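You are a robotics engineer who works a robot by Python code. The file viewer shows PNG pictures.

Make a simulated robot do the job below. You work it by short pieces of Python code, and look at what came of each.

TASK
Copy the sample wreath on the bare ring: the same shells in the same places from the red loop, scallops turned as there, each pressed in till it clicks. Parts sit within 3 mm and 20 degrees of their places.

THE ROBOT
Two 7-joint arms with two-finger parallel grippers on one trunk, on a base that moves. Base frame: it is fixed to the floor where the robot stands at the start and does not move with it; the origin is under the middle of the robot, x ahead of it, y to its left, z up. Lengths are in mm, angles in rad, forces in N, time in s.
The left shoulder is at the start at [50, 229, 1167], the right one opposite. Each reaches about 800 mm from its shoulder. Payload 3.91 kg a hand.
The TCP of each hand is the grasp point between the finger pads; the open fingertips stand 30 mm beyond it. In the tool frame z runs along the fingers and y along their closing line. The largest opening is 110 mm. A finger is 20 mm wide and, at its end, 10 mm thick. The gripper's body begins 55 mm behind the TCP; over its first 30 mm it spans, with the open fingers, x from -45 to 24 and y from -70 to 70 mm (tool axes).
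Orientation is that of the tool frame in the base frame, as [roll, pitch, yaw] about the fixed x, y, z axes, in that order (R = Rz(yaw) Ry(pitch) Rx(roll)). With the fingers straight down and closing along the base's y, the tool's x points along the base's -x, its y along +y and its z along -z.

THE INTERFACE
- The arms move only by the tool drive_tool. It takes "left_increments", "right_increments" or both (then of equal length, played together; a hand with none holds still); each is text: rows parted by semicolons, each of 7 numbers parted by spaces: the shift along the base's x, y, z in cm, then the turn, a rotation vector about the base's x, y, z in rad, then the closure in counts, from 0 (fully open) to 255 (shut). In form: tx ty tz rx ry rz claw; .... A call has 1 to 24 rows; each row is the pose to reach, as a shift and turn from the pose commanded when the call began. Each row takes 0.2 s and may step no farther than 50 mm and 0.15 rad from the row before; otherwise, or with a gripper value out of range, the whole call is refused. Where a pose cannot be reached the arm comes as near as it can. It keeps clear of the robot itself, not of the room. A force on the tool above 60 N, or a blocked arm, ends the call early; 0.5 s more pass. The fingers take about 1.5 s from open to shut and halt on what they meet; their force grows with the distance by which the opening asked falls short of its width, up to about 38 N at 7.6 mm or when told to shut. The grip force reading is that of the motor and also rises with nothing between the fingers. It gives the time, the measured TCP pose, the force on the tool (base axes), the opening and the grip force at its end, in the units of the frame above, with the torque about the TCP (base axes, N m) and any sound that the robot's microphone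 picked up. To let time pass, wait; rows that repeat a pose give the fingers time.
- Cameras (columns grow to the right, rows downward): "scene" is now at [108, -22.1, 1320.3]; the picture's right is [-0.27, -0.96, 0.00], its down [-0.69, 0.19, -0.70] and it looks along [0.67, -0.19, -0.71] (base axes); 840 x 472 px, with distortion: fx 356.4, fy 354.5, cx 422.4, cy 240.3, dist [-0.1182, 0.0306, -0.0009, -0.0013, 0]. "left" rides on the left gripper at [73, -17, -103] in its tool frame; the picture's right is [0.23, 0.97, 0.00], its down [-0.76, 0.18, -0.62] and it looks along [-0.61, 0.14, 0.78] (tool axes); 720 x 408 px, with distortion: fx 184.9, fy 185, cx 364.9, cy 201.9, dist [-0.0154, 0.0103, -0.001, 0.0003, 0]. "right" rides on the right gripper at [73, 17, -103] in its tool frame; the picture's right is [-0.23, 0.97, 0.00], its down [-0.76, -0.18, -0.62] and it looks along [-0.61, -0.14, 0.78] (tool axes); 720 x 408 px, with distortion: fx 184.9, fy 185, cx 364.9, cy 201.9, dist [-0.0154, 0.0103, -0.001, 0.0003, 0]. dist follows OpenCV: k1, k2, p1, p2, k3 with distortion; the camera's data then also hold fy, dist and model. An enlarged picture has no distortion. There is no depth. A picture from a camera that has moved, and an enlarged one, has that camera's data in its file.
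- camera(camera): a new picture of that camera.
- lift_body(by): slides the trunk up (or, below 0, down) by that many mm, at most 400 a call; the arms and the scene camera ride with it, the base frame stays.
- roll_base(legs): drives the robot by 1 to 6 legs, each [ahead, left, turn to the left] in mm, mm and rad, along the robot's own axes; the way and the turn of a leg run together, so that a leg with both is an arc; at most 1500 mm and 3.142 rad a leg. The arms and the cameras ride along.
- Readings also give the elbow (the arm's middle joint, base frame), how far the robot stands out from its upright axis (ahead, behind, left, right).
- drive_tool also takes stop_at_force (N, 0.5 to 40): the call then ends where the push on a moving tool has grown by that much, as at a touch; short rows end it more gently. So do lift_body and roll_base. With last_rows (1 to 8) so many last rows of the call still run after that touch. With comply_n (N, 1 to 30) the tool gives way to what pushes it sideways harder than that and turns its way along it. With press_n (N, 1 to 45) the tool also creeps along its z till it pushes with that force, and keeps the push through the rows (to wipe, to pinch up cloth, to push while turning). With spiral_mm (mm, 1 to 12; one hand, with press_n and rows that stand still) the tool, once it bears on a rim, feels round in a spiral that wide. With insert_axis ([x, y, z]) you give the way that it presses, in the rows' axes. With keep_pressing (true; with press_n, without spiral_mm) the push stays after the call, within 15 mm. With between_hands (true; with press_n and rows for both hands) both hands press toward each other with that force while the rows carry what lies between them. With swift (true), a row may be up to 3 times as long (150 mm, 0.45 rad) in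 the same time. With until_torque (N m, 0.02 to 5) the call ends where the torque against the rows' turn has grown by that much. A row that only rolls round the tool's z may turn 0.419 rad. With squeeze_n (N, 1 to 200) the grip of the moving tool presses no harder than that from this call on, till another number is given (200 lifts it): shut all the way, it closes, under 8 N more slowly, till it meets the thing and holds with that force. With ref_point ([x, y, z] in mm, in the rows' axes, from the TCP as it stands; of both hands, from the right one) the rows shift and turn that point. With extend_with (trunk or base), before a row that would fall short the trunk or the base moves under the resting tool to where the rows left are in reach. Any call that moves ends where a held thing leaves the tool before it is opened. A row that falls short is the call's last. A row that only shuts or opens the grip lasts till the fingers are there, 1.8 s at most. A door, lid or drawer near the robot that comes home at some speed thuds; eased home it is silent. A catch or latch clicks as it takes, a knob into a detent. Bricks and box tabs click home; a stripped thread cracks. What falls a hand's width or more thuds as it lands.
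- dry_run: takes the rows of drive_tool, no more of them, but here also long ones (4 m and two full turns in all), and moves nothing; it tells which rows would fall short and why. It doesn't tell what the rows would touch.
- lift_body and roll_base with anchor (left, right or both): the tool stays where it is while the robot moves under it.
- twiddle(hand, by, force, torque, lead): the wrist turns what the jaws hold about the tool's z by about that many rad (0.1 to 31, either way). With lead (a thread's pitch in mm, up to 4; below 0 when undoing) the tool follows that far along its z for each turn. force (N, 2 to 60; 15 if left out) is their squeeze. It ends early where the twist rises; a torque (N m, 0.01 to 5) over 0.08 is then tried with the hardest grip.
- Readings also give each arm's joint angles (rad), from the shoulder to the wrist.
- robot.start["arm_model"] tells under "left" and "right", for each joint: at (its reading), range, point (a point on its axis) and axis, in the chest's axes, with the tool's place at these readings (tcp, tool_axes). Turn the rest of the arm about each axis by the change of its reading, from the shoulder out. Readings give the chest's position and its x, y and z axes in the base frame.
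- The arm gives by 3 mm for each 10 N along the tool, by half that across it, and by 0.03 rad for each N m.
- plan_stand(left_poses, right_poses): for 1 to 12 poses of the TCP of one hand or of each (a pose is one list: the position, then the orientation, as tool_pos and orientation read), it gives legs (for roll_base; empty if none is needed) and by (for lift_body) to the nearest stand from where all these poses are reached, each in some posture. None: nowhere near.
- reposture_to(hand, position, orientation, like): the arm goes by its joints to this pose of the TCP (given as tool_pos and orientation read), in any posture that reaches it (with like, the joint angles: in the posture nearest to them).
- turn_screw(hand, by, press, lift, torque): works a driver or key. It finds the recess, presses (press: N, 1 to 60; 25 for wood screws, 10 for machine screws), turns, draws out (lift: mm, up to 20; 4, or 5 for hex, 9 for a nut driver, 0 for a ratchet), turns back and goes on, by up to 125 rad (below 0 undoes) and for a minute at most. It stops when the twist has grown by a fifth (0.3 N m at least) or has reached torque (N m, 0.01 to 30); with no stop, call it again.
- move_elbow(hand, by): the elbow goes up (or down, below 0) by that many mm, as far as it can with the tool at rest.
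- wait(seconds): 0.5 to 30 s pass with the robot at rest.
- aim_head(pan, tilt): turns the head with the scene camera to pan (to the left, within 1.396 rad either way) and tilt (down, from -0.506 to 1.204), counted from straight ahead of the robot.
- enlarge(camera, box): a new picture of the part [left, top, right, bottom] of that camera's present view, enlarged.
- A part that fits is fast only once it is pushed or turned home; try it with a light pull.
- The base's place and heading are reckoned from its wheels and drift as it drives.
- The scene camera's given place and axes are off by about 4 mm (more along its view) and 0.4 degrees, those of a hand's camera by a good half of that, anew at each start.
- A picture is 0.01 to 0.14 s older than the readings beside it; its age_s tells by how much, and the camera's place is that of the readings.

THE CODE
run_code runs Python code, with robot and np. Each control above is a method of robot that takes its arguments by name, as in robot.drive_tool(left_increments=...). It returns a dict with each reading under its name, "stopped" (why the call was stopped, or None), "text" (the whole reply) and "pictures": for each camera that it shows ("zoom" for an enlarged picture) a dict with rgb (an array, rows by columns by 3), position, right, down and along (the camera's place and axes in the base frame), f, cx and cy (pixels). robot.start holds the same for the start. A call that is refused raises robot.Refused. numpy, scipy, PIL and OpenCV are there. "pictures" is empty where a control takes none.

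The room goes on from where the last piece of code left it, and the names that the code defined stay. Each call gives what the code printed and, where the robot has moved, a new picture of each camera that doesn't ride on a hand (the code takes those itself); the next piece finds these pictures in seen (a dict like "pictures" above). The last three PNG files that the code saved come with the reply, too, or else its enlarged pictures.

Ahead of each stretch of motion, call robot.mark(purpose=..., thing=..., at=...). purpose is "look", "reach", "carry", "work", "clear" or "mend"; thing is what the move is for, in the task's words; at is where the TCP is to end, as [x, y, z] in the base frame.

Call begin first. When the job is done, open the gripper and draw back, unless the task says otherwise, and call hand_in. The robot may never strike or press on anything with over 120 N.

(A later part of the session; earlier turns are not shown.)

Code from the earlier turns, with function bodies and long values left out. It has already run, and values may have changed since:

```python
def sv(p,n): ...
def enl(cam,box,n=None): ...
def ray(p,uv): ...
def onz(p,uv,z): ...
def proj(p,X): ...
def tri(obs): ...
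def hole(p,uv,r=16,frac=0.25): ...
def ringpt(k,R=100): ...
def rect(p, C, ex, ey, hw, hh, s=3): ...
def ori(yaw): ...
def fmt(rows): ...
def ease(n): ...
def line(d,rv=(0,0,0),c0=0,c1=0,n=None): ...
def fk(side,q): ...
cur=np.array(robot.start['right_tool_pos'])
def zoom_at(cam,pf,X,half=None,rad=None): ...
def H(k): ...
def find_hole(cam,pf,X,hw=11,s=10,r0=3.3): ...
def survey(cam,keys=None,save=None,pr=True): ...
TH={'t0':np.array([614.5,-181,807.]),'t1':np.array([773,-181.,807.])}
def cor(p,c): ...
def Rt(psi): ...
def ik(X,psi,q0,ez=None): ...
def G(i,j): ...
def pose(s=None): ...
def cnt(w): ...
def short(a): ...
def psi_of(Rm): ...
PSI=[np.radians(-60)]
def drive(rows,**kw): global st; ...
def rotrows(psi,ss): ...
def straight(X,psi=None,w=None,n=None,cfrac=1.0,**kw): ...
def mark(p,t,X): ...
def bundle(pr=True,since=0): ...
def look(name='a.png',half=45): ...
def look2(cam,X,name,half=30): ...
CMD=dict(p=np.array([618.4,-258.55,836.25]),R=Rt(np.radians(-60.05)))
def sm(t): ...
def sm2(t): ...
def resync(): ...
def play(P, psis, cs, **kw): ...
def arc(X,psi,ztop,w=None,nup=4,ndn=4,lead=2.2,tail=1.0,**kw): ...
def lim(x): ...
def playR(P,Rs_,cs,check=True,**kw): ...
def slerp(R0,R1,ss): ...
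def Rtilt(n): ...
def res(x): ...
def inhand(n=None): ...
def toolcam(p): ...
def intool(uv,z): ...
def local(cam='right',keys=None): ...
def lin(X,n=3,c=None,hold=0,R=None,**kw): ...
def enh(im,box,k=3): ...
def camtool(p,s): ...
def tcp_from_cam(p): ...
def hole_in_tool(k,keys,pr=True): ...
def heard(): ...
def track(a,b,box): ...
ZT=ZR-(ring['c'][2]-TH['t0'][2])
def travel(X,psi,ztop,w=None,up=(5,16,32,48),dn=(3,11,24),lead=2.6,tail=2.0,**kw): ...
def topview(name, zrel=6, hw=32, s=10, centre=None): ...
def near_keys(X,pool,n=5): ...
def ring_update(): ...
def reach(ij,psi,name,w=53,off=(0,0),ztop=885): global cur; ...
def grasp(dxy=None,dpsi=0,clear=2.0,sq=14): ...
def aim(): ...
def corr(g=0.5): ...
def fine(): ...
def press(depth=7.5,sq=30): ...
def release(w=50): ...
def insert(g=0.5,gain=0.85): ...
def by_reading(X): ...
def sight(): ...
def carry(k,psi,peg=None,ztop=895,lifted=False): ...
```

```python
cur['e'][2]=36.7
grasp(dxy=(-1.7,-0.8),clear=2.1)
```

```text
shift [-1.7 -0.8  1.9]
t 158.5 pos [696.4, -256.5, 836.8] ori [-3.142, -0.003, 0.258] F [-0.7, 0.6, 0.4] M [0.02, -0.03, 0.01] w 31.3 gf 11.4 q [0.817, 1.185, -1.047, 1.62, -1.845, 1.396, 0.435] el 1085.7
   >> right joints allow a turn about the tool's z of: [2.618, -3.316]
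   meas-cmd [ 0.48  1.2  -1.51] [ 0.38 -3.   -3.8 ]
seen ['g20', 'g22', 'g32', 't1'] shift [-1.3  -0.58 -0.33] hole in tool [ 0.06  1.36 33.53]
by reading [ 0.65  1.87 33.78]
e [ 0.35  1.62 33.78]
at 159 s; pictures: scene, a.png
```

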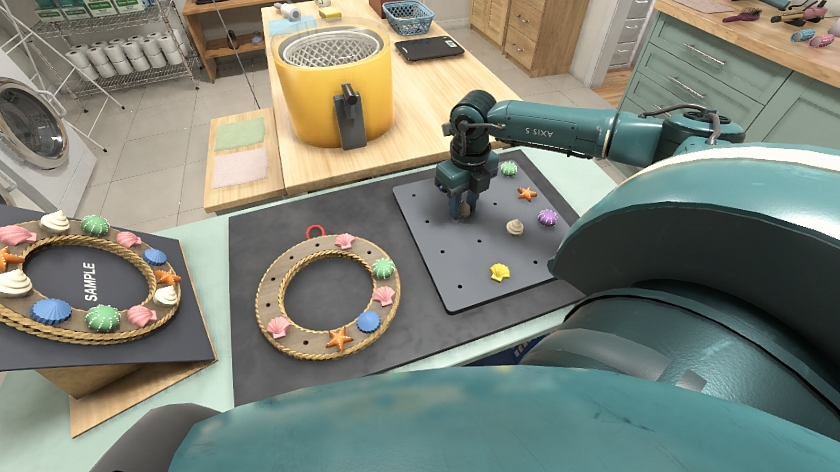

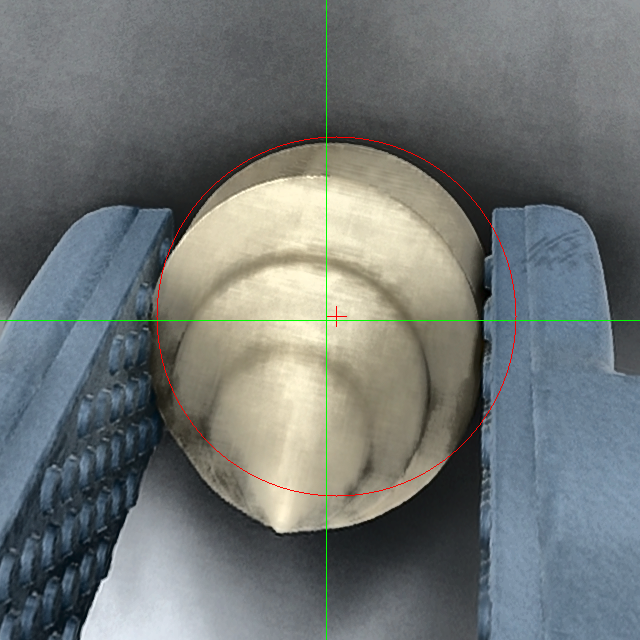

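```python
def carry(k,psi,peg=None,ztop=895):
    cur['k']=k;cur['peg']=np.array(cur['e'] if peg is None else peg,float)
    zs_=809.3+cur['peg'][2];cur['zs']=zs_
    tg=np.r_[H(k)[:2]+[-0.3,0],zs_+16.3]-Rt(np.radians(psi))@np.r_[cur['peg'][:2]-[-0.5,0.6],0]
    mark('carry',cur['name'],tg-[0,0,16.3])
    travel(tg,psi,ztop,up=(3,8,15,28,44),lead=3.8,dn=(3,13,27),tail=2.8)
    TH['g%d%d'%cur['ij']]=G(*cur['ij'])
    return aim()
carry(2,-150,peg=(0.1,0.8,33.6))
```

```text
t 161.6 pos [656.1, -54.7, 857.4] ori [-3.139, -0.003, 0.522] F [0.1, -0.8, -0.1] M [0.0, 0.02, 0.0] w 31.3 gf 11.5 q [0.979, 0.764, -1.161, 1.735, -1.984, 1.611, 0.66] el 1042.5
   >> right joints allow a turn about the tool's z of: [2.618, -3.665]
   meas-cmd [-0.23  1.22 -1.8 ] [ 3.74 -1.3  -1.59]
in-hand px [ 0.01 -0.04  0.86]
seen [0, 11, 10] shift [-1.1  -0.25 -1.14] hole in tool [-1.13  1.89 49.1 ]
by reading [-0.37  2.33 48.66] peg [ 0.1  0.8 33.6]
at 162 s; pictures: scene, b.png
```

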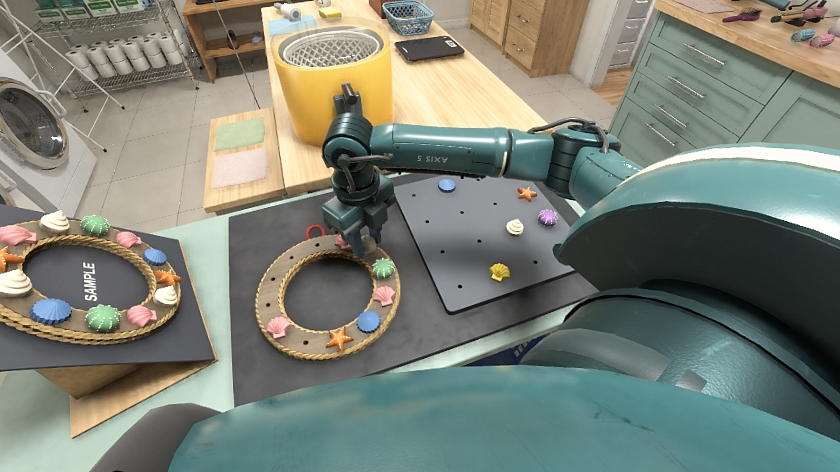

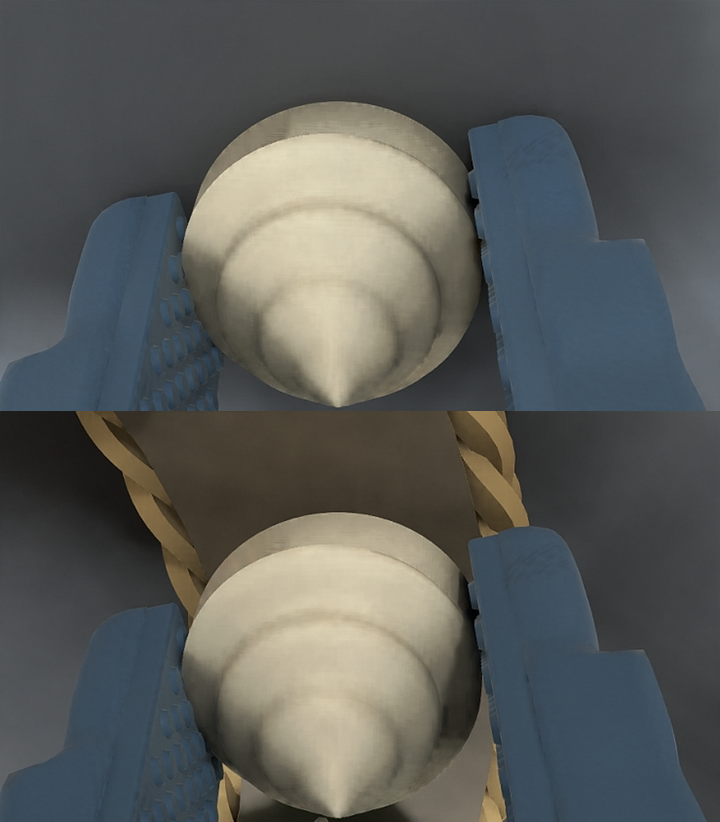

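```python
def pretest(ij,ps1,k,ps2):
    X=G(*ij);rows=[]
    for p,a in ((np.r_[CMD['p'][:2],890],np.degrees(PSI[0])),(np.r_[X[:2],890],ps1),(np.r_[X[:2],838],ps1),(np.r_[X[:2],895],ps1),(np.r_[H(k)[:2],895],ps2),(np.r_[H(k)[:2],835],ps2)):
        rows.append(np.r_[(p-CMD['p'])/10,0,0,np.radians(a)-PSI[0],130])
    t=robot.dry_run(right_increments=fmt(rows))['text'];print(t);return 'every row' in t
if insert() and press(8.5) and release(47):
    pretest((0,3),-135,7,-120)
```

```text
err [-1.23  1.09] corr [-0.54 -0.8   0.  ]
t 163.4 pos [657.6, -56.9, 844.7] ori [-3.139, -0.003, 0.522] F [0.0, -1.1, -0.5] M [0.02, 0.0, 0.0] w 31.3 gf 11.7 q [0.958, 0.763, -1.171, 1.717, -2.004, 1.58, 0.648] el 1038.3
   >> right joints allow a turn about the tool's z of: [2.618, -3.665]
   meas-cmd [ 1.81 -0.18  0.3 ] [ 3.74 -1.3  -1.59]
in-hand px [-0.14 -0.09  0.89]
seen [0, 11, 10] shift [-0.39 -1.04 -0.42] hole in tool [-0.31  0.54 34.4 ]
by reading [-0.16 -0.21 35.33] peg [ 0.1  0.8 33.6]
t 164.9 pos [656.5, -56.8, 842.5] ori [-3.141, -0.006, 0.521] F [-3.3, -3.4, 18.8] M [-0.08, 0.09, 0.01] w 30.9 gf 28.4 q [0.955, 0.761, -1.171, 1.712, -2.007, 1.574, 0.646] el 1041.0
   >> right joints allow a turn about the tool's z of: [2.793, -3.665]
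   >> heard: snap
   meas-cmd [0.71 0.03 8.1 ] [ 3.51 -4.9  -2.6 ]
in-hand px [-0.25 -0.63  0.87]
seen [0, 11, 10] shift [-1.66 -0.29 -0.13] hole in tool [-0.04  1.   32.88]
by reading [ 0.75  0.94 33.61] peg [ 0.1  0.8 33.6]
t 166.6 pos [655.5, -56.7, 841.1] ori [3.138, 0.001, 0.521] F [-0.9, 0.3, 0.2] M [0.02, -0.04, 0.0] w 46.9 gf 0.1 q [0.956, 0.759, -1.175, 1.716, -2.007, 1.583, 0.651] el 1036.9
   >> right joints allow a turn about the tool's z of: [2.618, -3.665]
   meas-cmd [-0.29  0.13 -1.88] [-3.61 -0.93 -2.6 ]
LOG heard: snap | 
every row is in reach
at 167 s; pictures: scene, b.png, c.png
```

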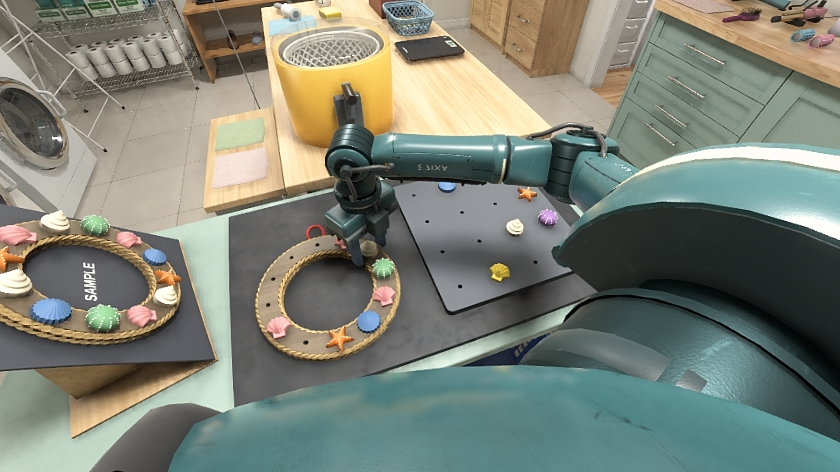

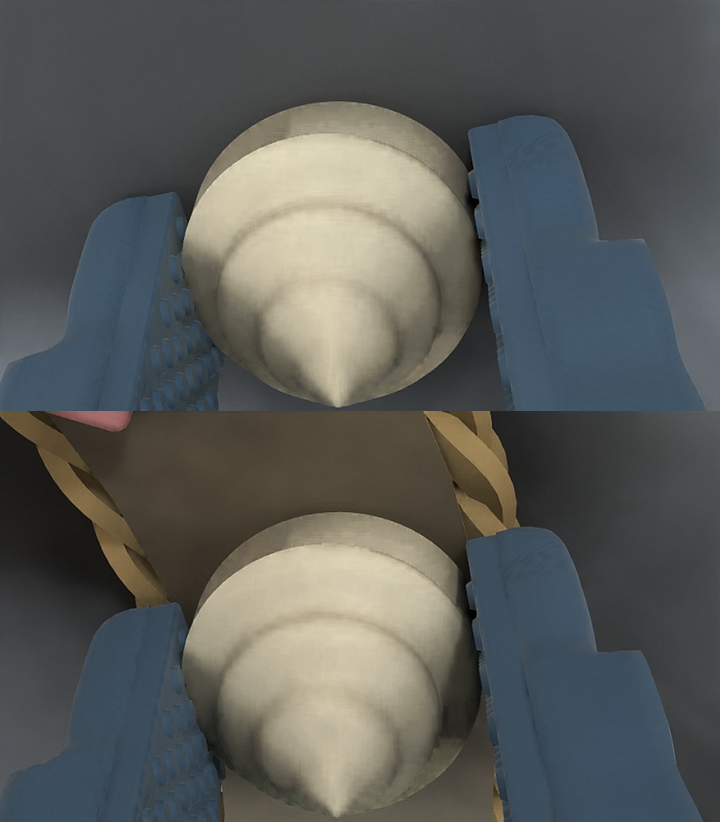

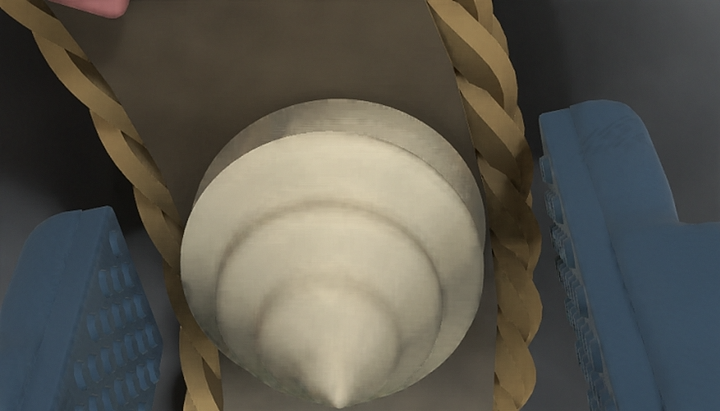

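```python
def reach(ij,psi,name,w=53,off=(0,0),ztop=892):
    global cur
    X=G(*ij);cur=dict(ij=ij,name=name,X=X,off=np.array(off,float))
    tg=np.r_[X[:2]+[-0.35*ij[0]-0.2,0],ZT+4.5]-Rt(np.radians(psi))@np.r_[off[0]+1.0,off[1],0]
    mark('reach',name,tg-[0,0,2])
    travel(tg,psi,ztop,w=w,up=(8,24,40),dn=(4,15,33),lead=2.5,tail=3.0)
    return sight()
reach((0,3),-135,'white spiral shell',w=50);ring_update()
```

```text
t 170.5 pos [535.5, -410.0, 839.2] ori [3.141, -0.001, 0.785] F [-0.5, -0.6, -0.5] M [0.03, -0.01, 0.02] w 50.0 gf 0.0 q [0.693, 1.862, -1.389, 1.986, -1.628, 0.866, -0.311] el 1225.6
   >> right joints allow a turn about the tool's z of: [3.316, -2.618]
   meas-cmd [-1.37 -1.25 -1.01] [ 0.29 -1.13 -0.4 ]
seen ['g02'] shift [-0.83 -0.13  0.  ] hole in tool [ 0.47 -0.36 35.61]
by reading [ 1.55  0.57 36.18]
e [ 1.01  0.1  36.18]
ring [0, 7, 9, 10, 11] [607.29  30.7 ] 0.11 0.06
at 171 s; pictures: scene, a.png
```

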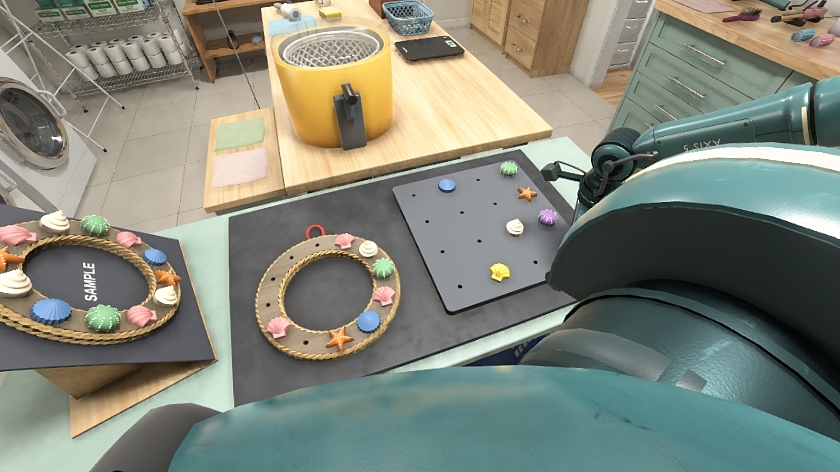

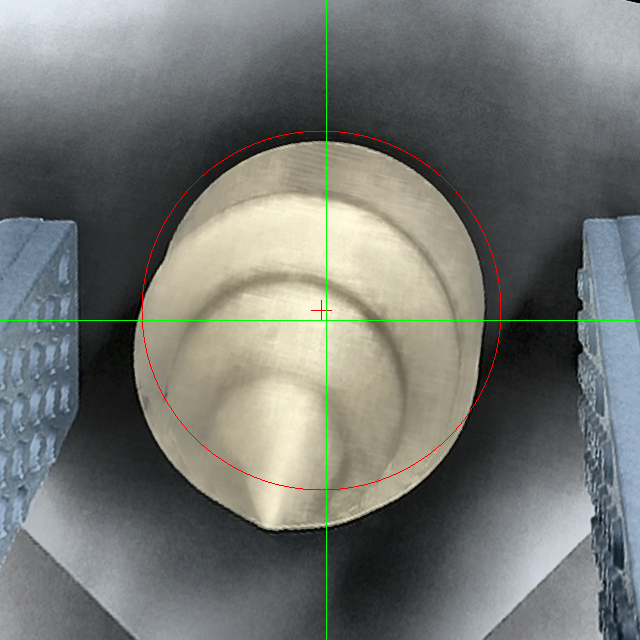

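```python
cur['e'][2]=35.8
grasp(dxy=(-0.5,-0.6),clear=2.3)
```

```text
shift [-0.5 -0.6  0.8]
t 172.8 pos [535.4, -409.9, 838.8] ori [3.14, -0.001, 0.785] F [0.1, -0.8, -0.9] M [0.03, -0.03, 0.0] w 31.7 gf 11.0 q [0.691, 1.861, -1.389, 1.986, -1.63, 0.864, -0.309] el 1223.6
   >> right joints allow a turn about the tool's z of: [3.316, -2.618]
   meas-cmd [-0.69 -1.22 -0.61] [-0.42 -1.83 -0.4 ]
seen ['g02'] shift [-0.78 -0.11 -0.  ] hole in tool [ 0.51 -0.3  35.29]
by reading [ 1.55  0.64 35.82]
e [ 1.03  0.17 35.82]
at 173 s; pictures: scene, a.png
```

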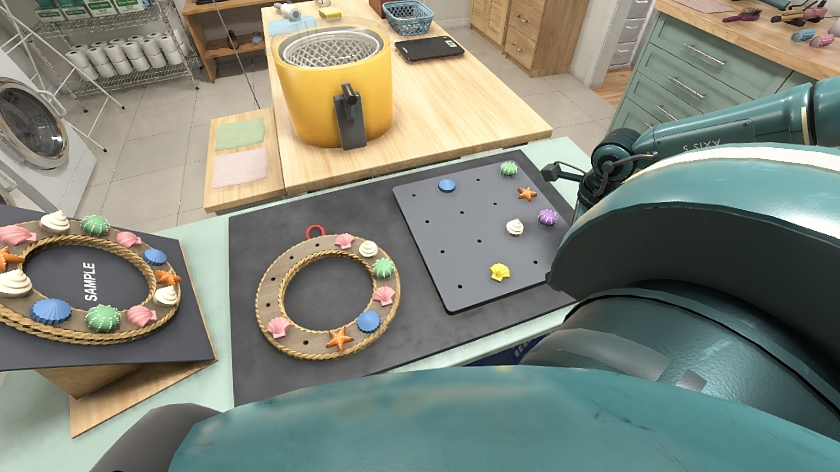

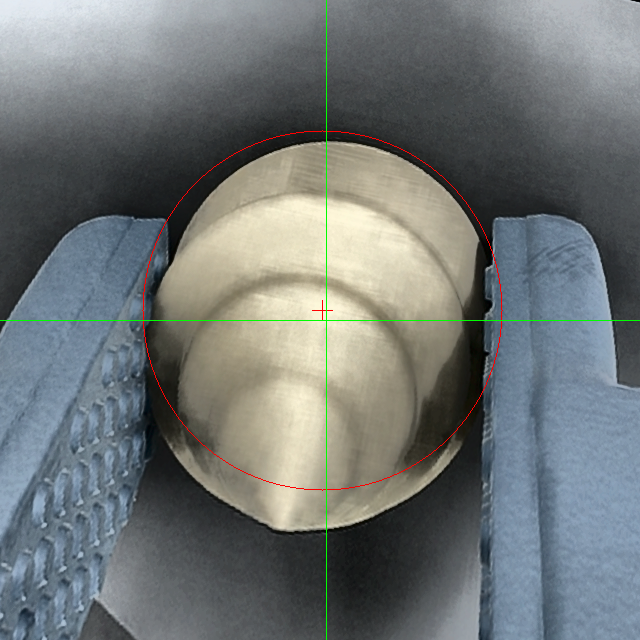

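```python
carry(7,-120,peg=(0.3,0.5,35.1))
```

```text
t 177.7 pos [520.4, 80.0, 859.7] ori [3.14, 0.003, 1.047] F [0.4, -0.3, 0.1] M [0.0, -0.01, 0.0] w 31.7 gf 11.3 q [1.025, 0.403, -1.361, 1.895, -2.053, 1.705, 0.665] el 1020.4
   >> right joints allow a turn about the tool's z of: [2.443, -3.84]
   meas-cmd [ 0.45  0.19 -1.  ] [-3.39  0.12 -0.2 ]
in-hand px [ 0.07 -0.26  0.73]
by reading [ 0.02  0.78 50.94] peg [ 0.3  0.5 35.1]
at 178 s; pictures: scene, b.png
```

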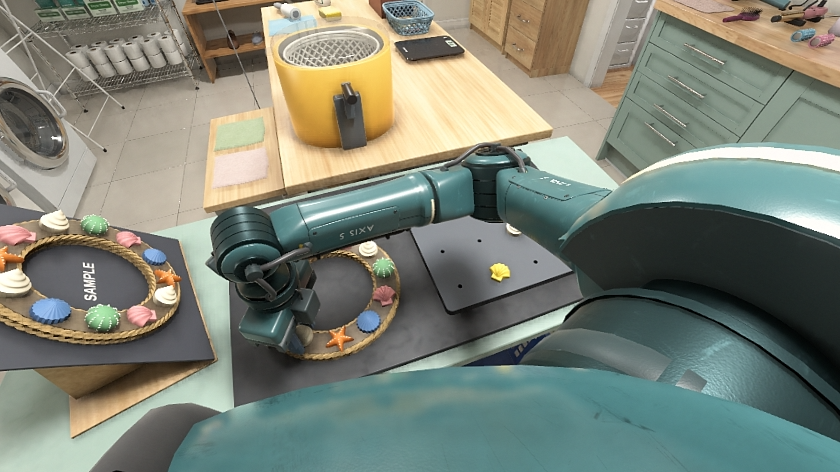

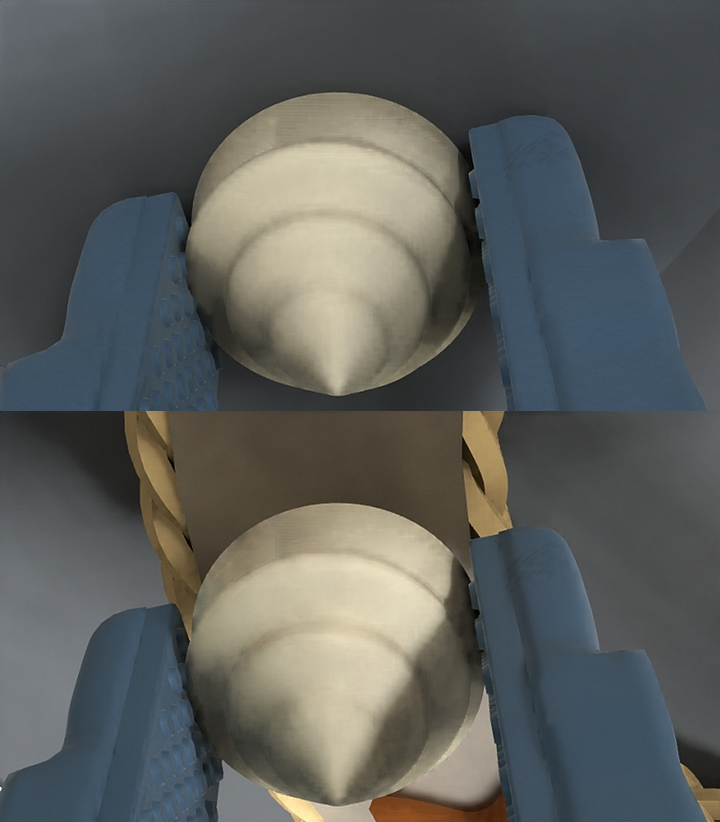

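```python
if insert() and press(8.5) and release(47):
    if pretest((2,3),-99,0,-90):
        reach((2,3),-99,'starfish',w=57,off=(0,2.5));ring_update()
```

```text
err [-0.28  0.28] corr [ 0.28 -0.25  0.  ]
t 179.5 pos [519.8, 80.4, 844.5] ori [3.14, 0.002, 1.047] F [0.2, -0.4, -0.8] M [0.01, -0.01, -0.01] w 31.7 gf 11.1 q [1.005, 0.405, -1.381, 1.876, -2.079, 1.677, 0.654] el 1013.0
   >> right joints allow a turn about the tool's z of: [2.618, -3.84]
   meas-cmd [-0.43  0.83 -1.4 ] [-2.53 -0.38 -0.2 ]
in-hand px [ 0.19 -0.18  0.78]
by reading [ 0.17  1.56 36.29] peg [ 0.3  0.5 35.1]
t 180.9 pos [519.7, 80.3, 843.9] ori [3.137, -0.003, 1.048] F [-1.3, -3.9, 20.5] M [-0.16, 0.04, -0.01] w 31.1 gf 28.9 q [1.004, 0.405, -1.382, 1.873, -2.084, 1.672, 0.653] el 1013.0
   >> right joints allow a turn about the tool's z of: [2.618, -3.84]
   >> heard: snap
   meas-cmd [-0.55  0.77  8.  ] [ 0.3  -5.48  0.8 ]
in-hand px [ 0.19 -0.2   0.78]
by reading [-0.25  1.34 35.54] peg [ 0.3  0.5 35.1]
t 182.6 pos [519.7, 80.2, 844.1] ori [3.139, 0.002, 1.048] F [-0.3, -0.9, -0.6] M [0.0, -0.01, -0.02] w 47.2 gf 0.0 q [1.005, 0.405, -1.382, 1.878, -2.082, 1.676, 0.656] el 1011.6
   >> right joints allow a turn about the tool's z of: [2.618, -3.84]
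   meas-cmd [-0.55  0.67 -1.03] [-3.03 -1.25  0.81]
LOG heard: snap | 
every row is in reach
t 187.6 pos [693.4, -407.7, 839.3] ori [3.136, -0.003, 1.414] F [-0.4, 0.6, 0.1] M [0.03, 0.01, 0.01] w 58.0 gf 0.1 q [0.833, 1.417, -1.162, 1.403, -1.621, 1.232, -1.136] el 1128.5
   >> right joints allow a turn about the tool's z of: [4.014, -1.745]
   meas-cmd [-0.85  0.93 -0.91] [ 2.09 -5.99  0.27]
seen ['g22', 'g03'] shift [-0.19  0.08 -0.79] hole in tool [ 0.62  2.98 35.4 ]
by reading [-0.09  4.08 35.74]
e [ 0.27  3.53 35.74]
ring [0, 9, 10, 11] [607.31  30.92] 0.05 0.05
at 188 s; pictures: scene, b.png, c.png, a.png
```

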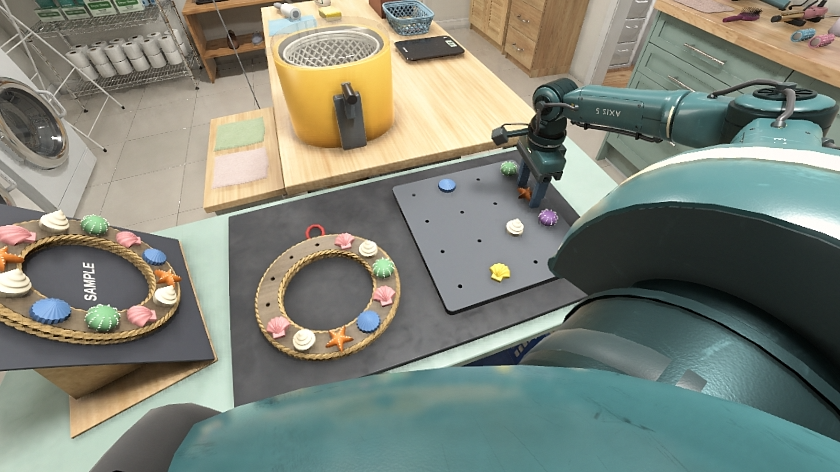

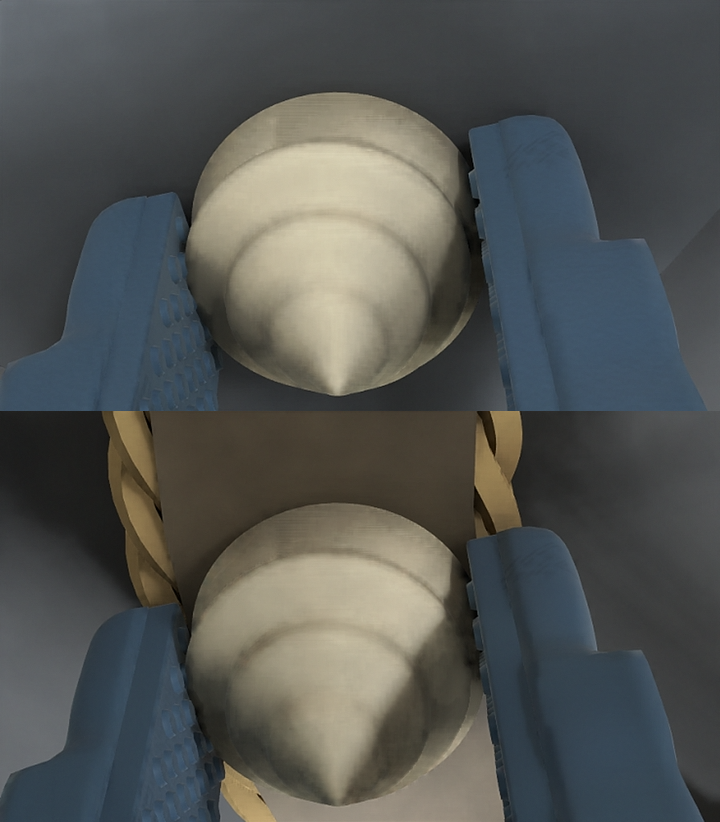

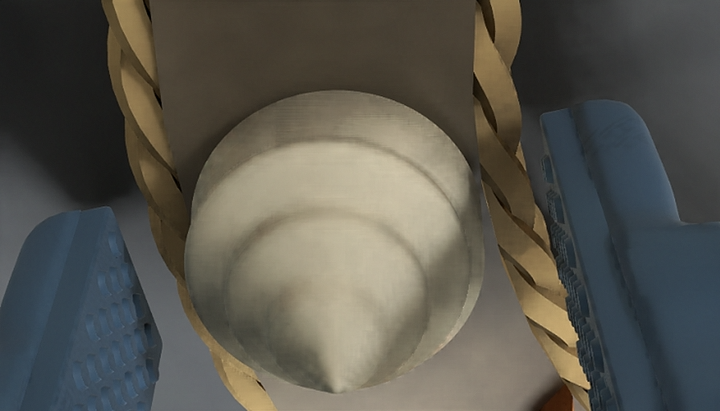

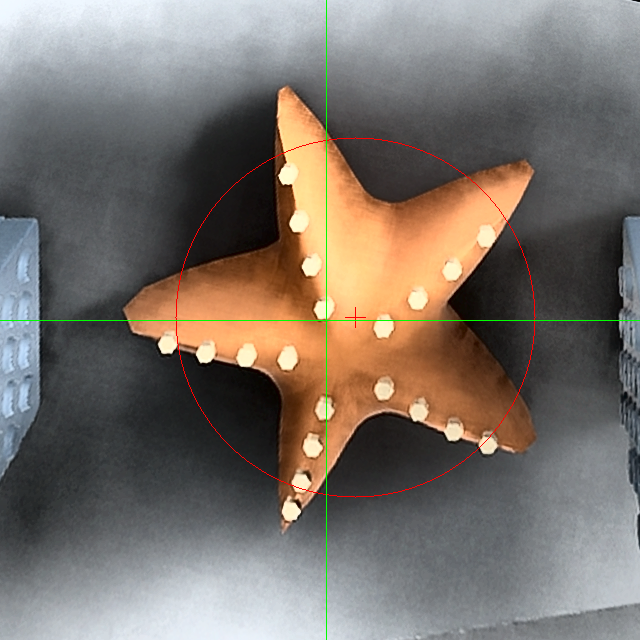

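```python
cur['e'][2]=35.5
grasp(dxy=(0,0),clear=2.0,sq=12)
```

```text
shift [0.  0.  0.8]
t 189.9 pos [693.6, -408.5, 838.6] ori [3.136, -0.003, 1.414] F [-1.3, 0.2, -0.1] M [-0.02, -0.03, 0.01] w 39.0 gf 10.6 q [0.831, 1.417, -1.164, 1.403, -1.621, 1.229, -1.136] el 1128.5
   >> right joints allow a turn about the tool's z of: [4.014, -1.745]
   meas-cmd [-0.65  0.13 -0.81] [ 2.09 -5.99  0.27]
seen ['g22', 'g03'] shift [-1.48 -0.28  1.17] hole in tool [ 0.73  3.08 34.25]
by reading [ 0.62  4.58 35.8 ]
e [ 0.68  3.83 35.8 ]
at 190 s; pictures: scene, a.png
```

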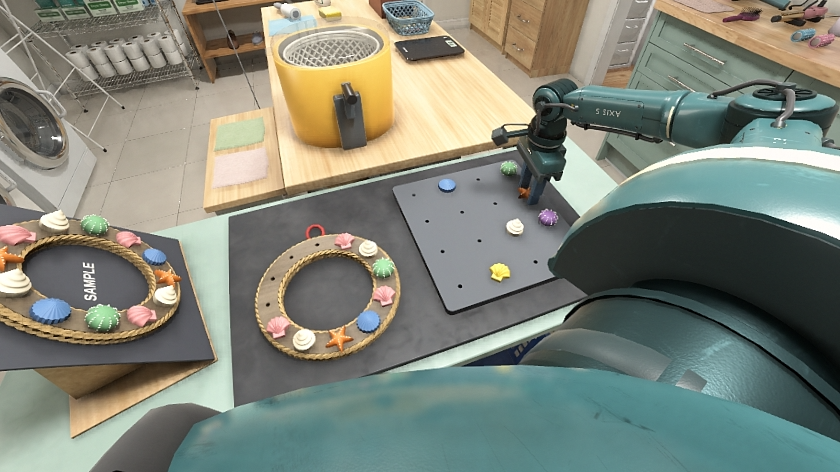

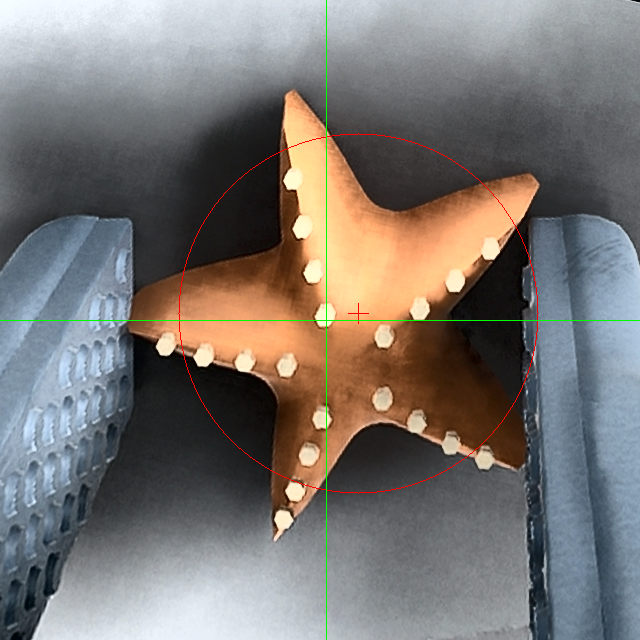

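```python
carry(0,-88.5,peg=(0.4,3.0,34.5),ztop=900)
```

```text
t 194.7 pos [704.7, 29.8, 860.0] ori [3.138, -0.002, 1.594] F [-0.3, -0.4, 0.2] M [-0.01, -0.03, 0.02] w 39.0 gf 11.1 q [1.154, 0.476, -1.286, 1.36, -1.95, 1.569, -0.457] el 1056.5
   >> right joints allow a turn about the tool's z of: [3.84, -2.443]
   meas-cmd [ 0.04 -0.25 -0.1 ] [ 2.09 -3.54 -2.98]
in-hand px [-0.03 -0.2   0.6 ]
seen [11, 10, 9] shift [-0.08  0.03 -0.16] hole in tool [-0.09  3.68 50.4 ]
by reading [-0.04  3.52 51.1 ] peg [ 0.4  3.  34.5]
at 195 s; pictures: scene, b.png
```

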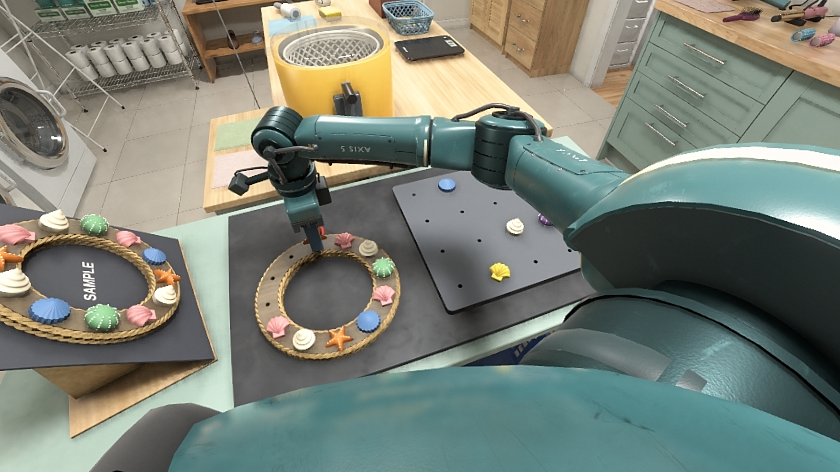

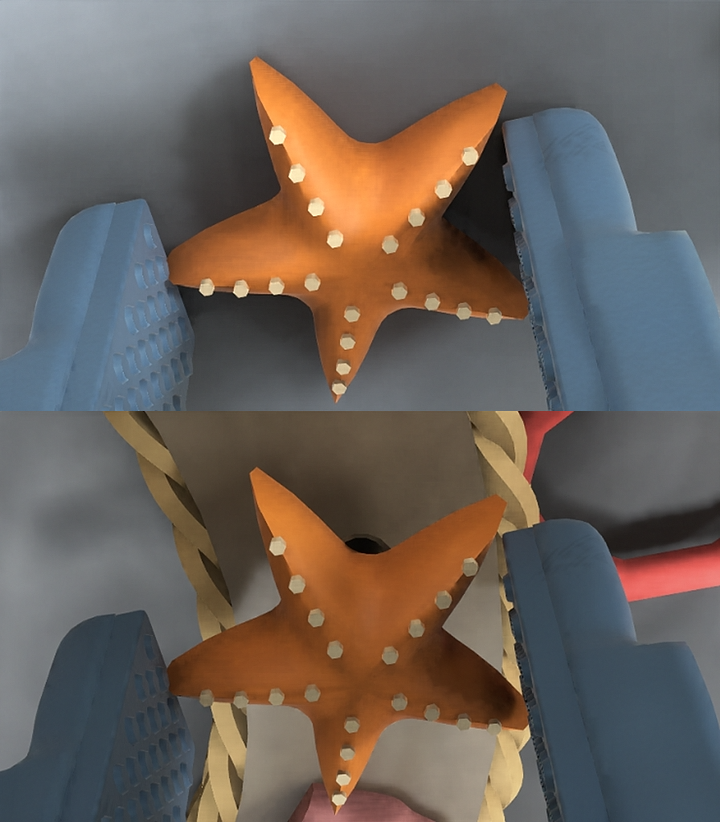

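```python
if insert() and press(8.5) and release(53):
    if pretest((1,2),-75,11,-60):
        reach((1,2),-75,'white spiral shell',w=50);ring_update()
```

```text
err [-0.49  0.68] corr [ 0.6  -0.51  0.  ]
t 196.6 pos [704.5, 29.8, 844.7] ori [3.138, -0.002, 1.596] F [-0.9, -1.2, 1.0] M [-0.04, 0.02, -0.02] w 39.0 gf 10.8 q [1.136, 0.468, -1.297, 1.333, -1.963, 1.541, -0.469] el 1050.7
   >> right joints allow a turn about the tool's z of: [3.84, -2.443]
   meas-cmd [-0.76  0.26 -0.6 ] [ 2.09 -3.54 -0.98]
in-hand px [ 0.   -0.13  0.84]
seen [11, 10, 9] shift [ 1.18 -0.84  0.08] hole in tool [-0.2   2.74 35.82]
by reading [ 0.37  2.56 36.29] peg [ 0.4  3.  34.5]
t 197.9 pos [704.3, 30.0, 844.0] ori [3.136, -0.004, 1.594] F [-2.8, -3.0, 16.5] M [-0.02, 0.07, 0.02] w 38.3 gf 28.4 q [1.131, 0.466, -1.297, 1.328, -1.965, 1.534, -0.475] el 1049.3
   >> right joints allow a turn about the tool's z of: [3.84, -2.443]
   >> heard: snap
   meas-cmd [-0.87  0.58  8.7 ] [ 4.14 -5.49 -2.99]
in-hand px [0.39 0.14 0.84]
seen [11, 10, 9] shift [ 0.15 -1.38 -0.98] hole in tool [ 0.22  3.04 34.07]
by reading [ 0.71  3.29 34.54] peg [ 0.4  3.  34.5]
t 199.6 pos [705.1, 30.5, 843.9] ori [3.14, 0.006, 1.596] F [0.5, 0.3, 0.3] M [0.01, -0.02, 0.02] w 53.8 gf 0.1 q [1.134, 0.464, -1.302, 1.326, -1.965, 1.541, -0.471] el 1051.8
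   >> right joints allow a turn about the tool's z of: [3.84, -2.443]
   meas-cmd [-0.07  1.08  0.91] [-5.96 -1.75 -0.97]
LOG heard: snap | 
every row is in reach
t 203.7 pos [616.9, -333.3, 840.9] ori [-3.139, 0.003, 1.831] F [-0.3, 1.1, 0.2] M [0.01, -0.01, -0.01] w 50.5 gf 0.0 q [0.831, 1.553, -1.269, 1.869, -1.721, 1.159, -1.178] el 1154.4
   >> right joints allow a turn about the tool's z of: [4.189, -1.745]
   meas-cmd [-0.58  0.71  0.69] [-3.57  1.73 -1.6 ]
seen ['g11', 'g02', 'g22'] shift [-0.25 -0.69 -0.63] hole in tool [ 0.17  1.18 36.53]
by reading [-0.05  1.7  37.17]
e [ 0.06  1.44 37.17]
ring [9, 10, 11] [607.41  31.08] 0.14 0.07
at 204 s; pictures: scene, b.png, c.png, a.png
```

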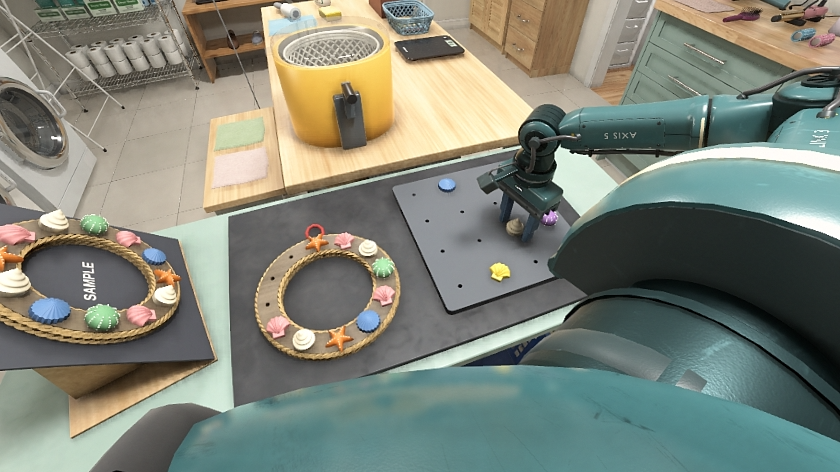

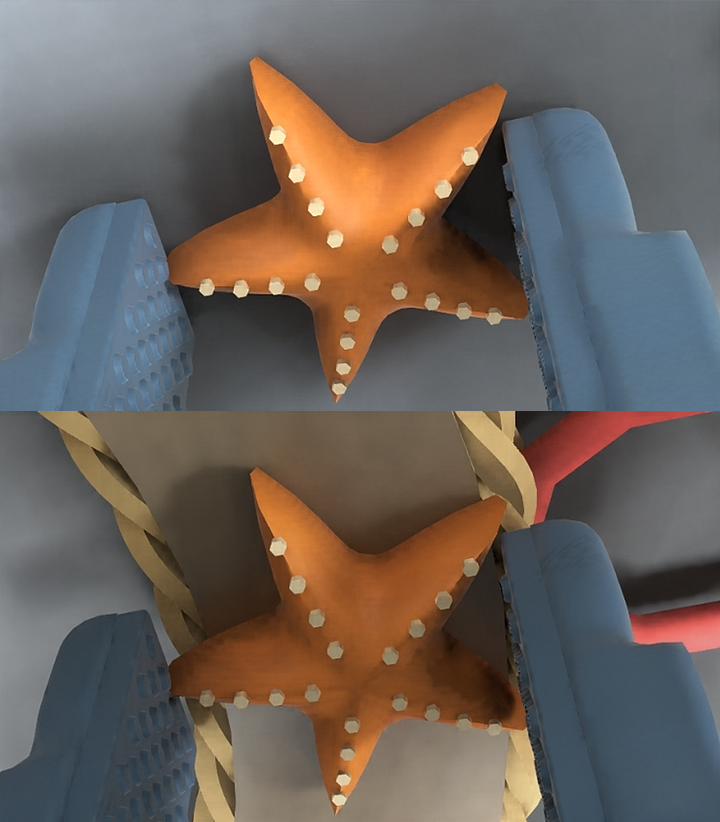

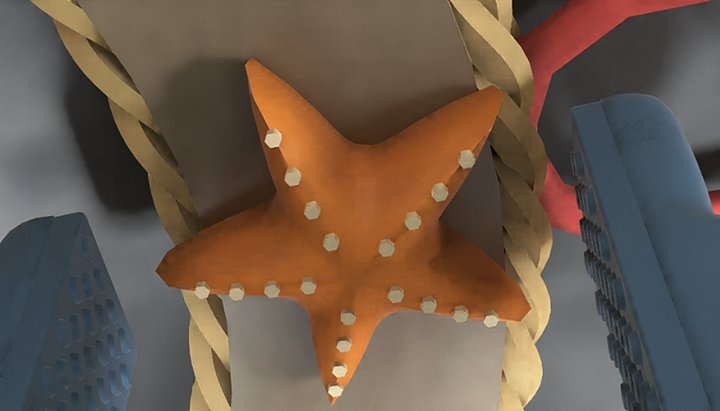

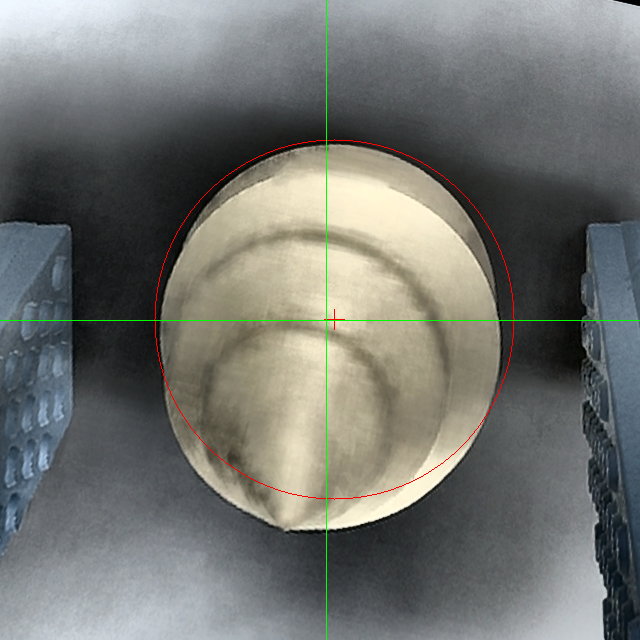

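```python
cur['e'][2]=36.3
grasp(dxy=(0,0.5),clear=2.3)
```

```text
shift [0.  0.5 1.3]
t 206.0 pos [616.9, -333.0, 838.1] ori [-3.139, 0.004, 1.831] F [0.2, -0.5, -0.1] M [0.0, -0.03, 0.0] w 31.5 gf 11.3 q [0.827, 1.546, -1.269, 1.862, -1.724, 1.157, -1.178] el 1153.7
   >> right joints allow a turn about the tool's z of: [4.189, -1.745]
   meas-cmd [-1.06  0.88 -0.81] [-4.53  1.47 -1.6 ]
seen ['g11', 'g02', 'g22', 'g03'] shift [-1.58  0.02 -0.2 ] hole in tool [ 0.33 -0.01 34.54]
by reading [-0.61  1.61 34.99]
e [-0.14  0.8  34.99]
at 206 s; pictures: scene, a.png
```

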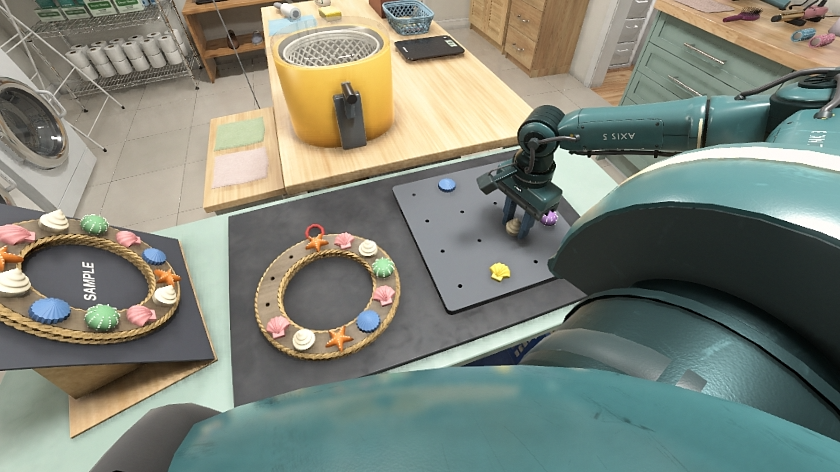

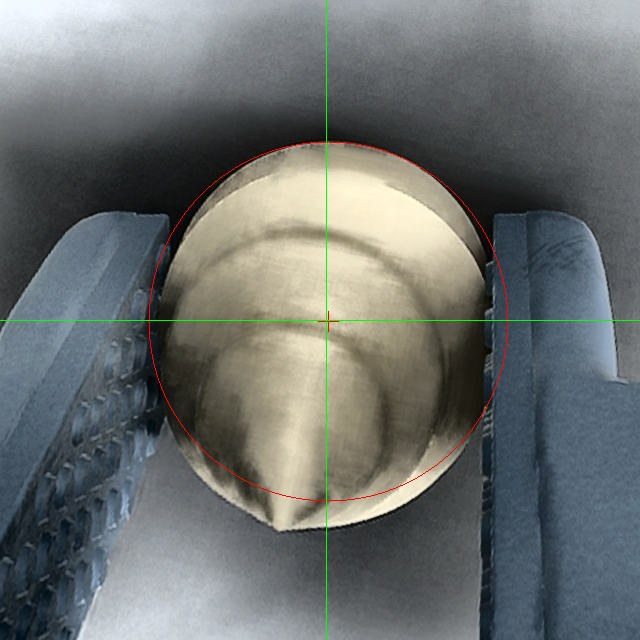

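```python
carry(11,-60,peg=(0.3,0.65,34.5),ztop=902)
```

```text
t 210.6 pos [695.1, 81.5, 859.0] ori [3.14, -0.001, 2.096] F [-0.2, 0.1, -0.7] M [0.04, 0.02, 0.02] w 31.5 gf 11.1 q [1.18, 0.335, -1.318, 1.257, -1.955, 1.56, -0.913] el 1058.6
   >> right joints allow a turn about the tool's z of: [4.363, -2.094]
   meas-cmd [ 1.12  0.91 -1.1 ] [ 1.66 -0.88  1.6 ]
in-hand px [ 0.4  -0.31  0.62]
seen [9] shift [-0.2   0.08  0.  ] hole in tool [-0.74  0.78 48.32]
by reading [-0.77  0.26 49.64] peg [ 0.3   0.65 34.5 ]
at 211 s; pictures: scene, b.png
```

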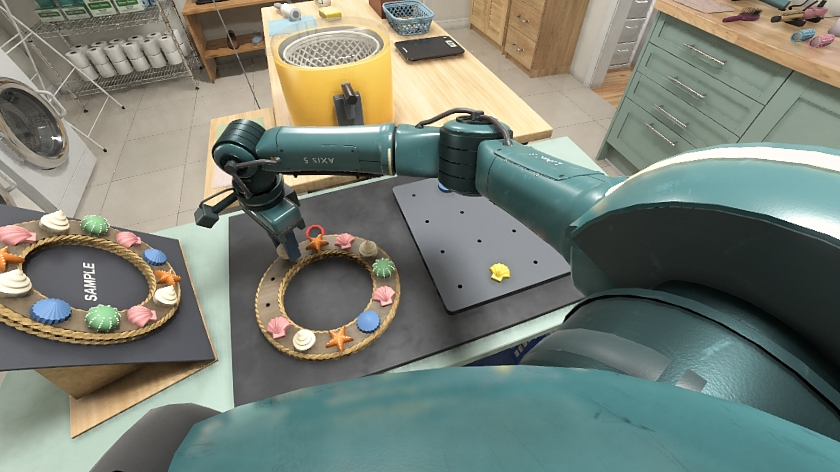

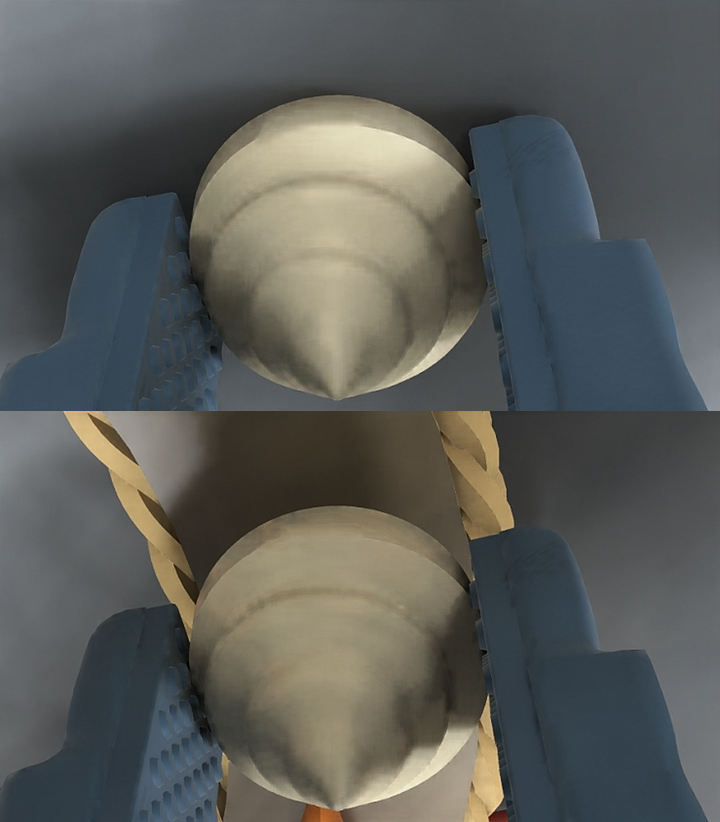

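```python
cur['eh'][1]=0.5
if insert() and press(8.5) and release(47):
    if pretest((3,1),-45,10,-30):
        reach((3,1),-45,'blue shell',w=53,ztop=895);ring_update()
```

```text
err [-1.04 -0.15] corr [ 0.81 -0.44  0.  ]
t 212.3 pos [694.3, 82.2, 845.7] ori [3.141, 0.0, 2.096] F [-2.4, -2.2, 2.6] M [-0.12, 0.08, 0.02] w 31.5 gf 11.1 q [1.162, 0.325, -1.33, 1.229, -1.967, 1.536, -0.923] el 1050.9
   >> right joints allow a turn about the tool's z of: [4.363, -2.094]
   meas-cmd [-0.49  2.06  0.4 ] [ 0.3  -0.51  1.6 ]
in-hand px [ 0.09 -0.15  0.74]
seen [9] shift [ 0.11 -0.41  0.  ] hole in tool [-0.01 -0.03 35.82]
by reading [-0.59  0.04 36.74] peg [ 0.3   0.65 34.5 ]
t 213.7 pos [694.4, 80.5, 844.3] ori [-3.141, 0.0, 2.095] F [-5.8, -6.1, 18.4] M [-0.19, 0.2, 0.02] w 31.3 gf 28.5 q [1.162, 0.321, -1.332, 1.218, -1.965, 1.532, -0.93] el 1054.9
   >> right joints allow a turn about the tool's z of: [4.363, -2.094]
   >> heard: snap
   meas-cmd [-0.15  0.58  9.  ] [-0.3   0.51  0.6 ]
in-hand px [-0.11 -0.18  0.74]
seen [9] shift [ 0.05  1.03 -0.  ] hole in tool [ 0.31  1.3  33.53]
by reading [-0.31  0.78 34.9 ] peg [ 0.3   0.65 34.5 ]
t 215.3 pos [694.1, 81.0, 844.2] ori [3.141, 0.002, 2.095] F [-0.3, -0.8, 0.2] M [0.01, 0.0, 0.02] w 47.2 gf 0.1 q [1.162, 0.325, -1.333, 1.23, -1.967, 1.534, -0.923] el 1053.7
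   >> right joints allow a turn about the tool's z of: [4.363, -2.094]
   meas-cmd [-0.45  1.08  0.48] [-1.44 -1.51  0.61]
LOG heard: snap | 
every row is in reach
t 219.1 pos [776.6, -257.8, 838.5] ori [3.138, -0.004, 2.355] F [0.7, -0.9, -0.9] M [-0.02, 0.0, 0.01] w 53.3 gf 0.0 q [1.086, 0.984, -1.248, 1.194, -1.78, 1.393, -1.862] el 1088.2
   >> right joints allow a turn about the tool's z of: [4.887, -1.047]
   meas-cmd [-0.62  0.93 -1.71] [ 5.37  0.28 -1.2 ]
seen ['t1', 'g21', 'g22'] shift [ 0.07  0.54 -0.13] hole in tool [-0.57  0.29 35.14]
by reading [-1.51  0.6  35.53]
e [-1.04  0.45 35.53]
ring [9, 10] [607.18  31.1 ] 0.05 0.01
at 219 s; pictures: scene, b.png, c.png, a.png
```

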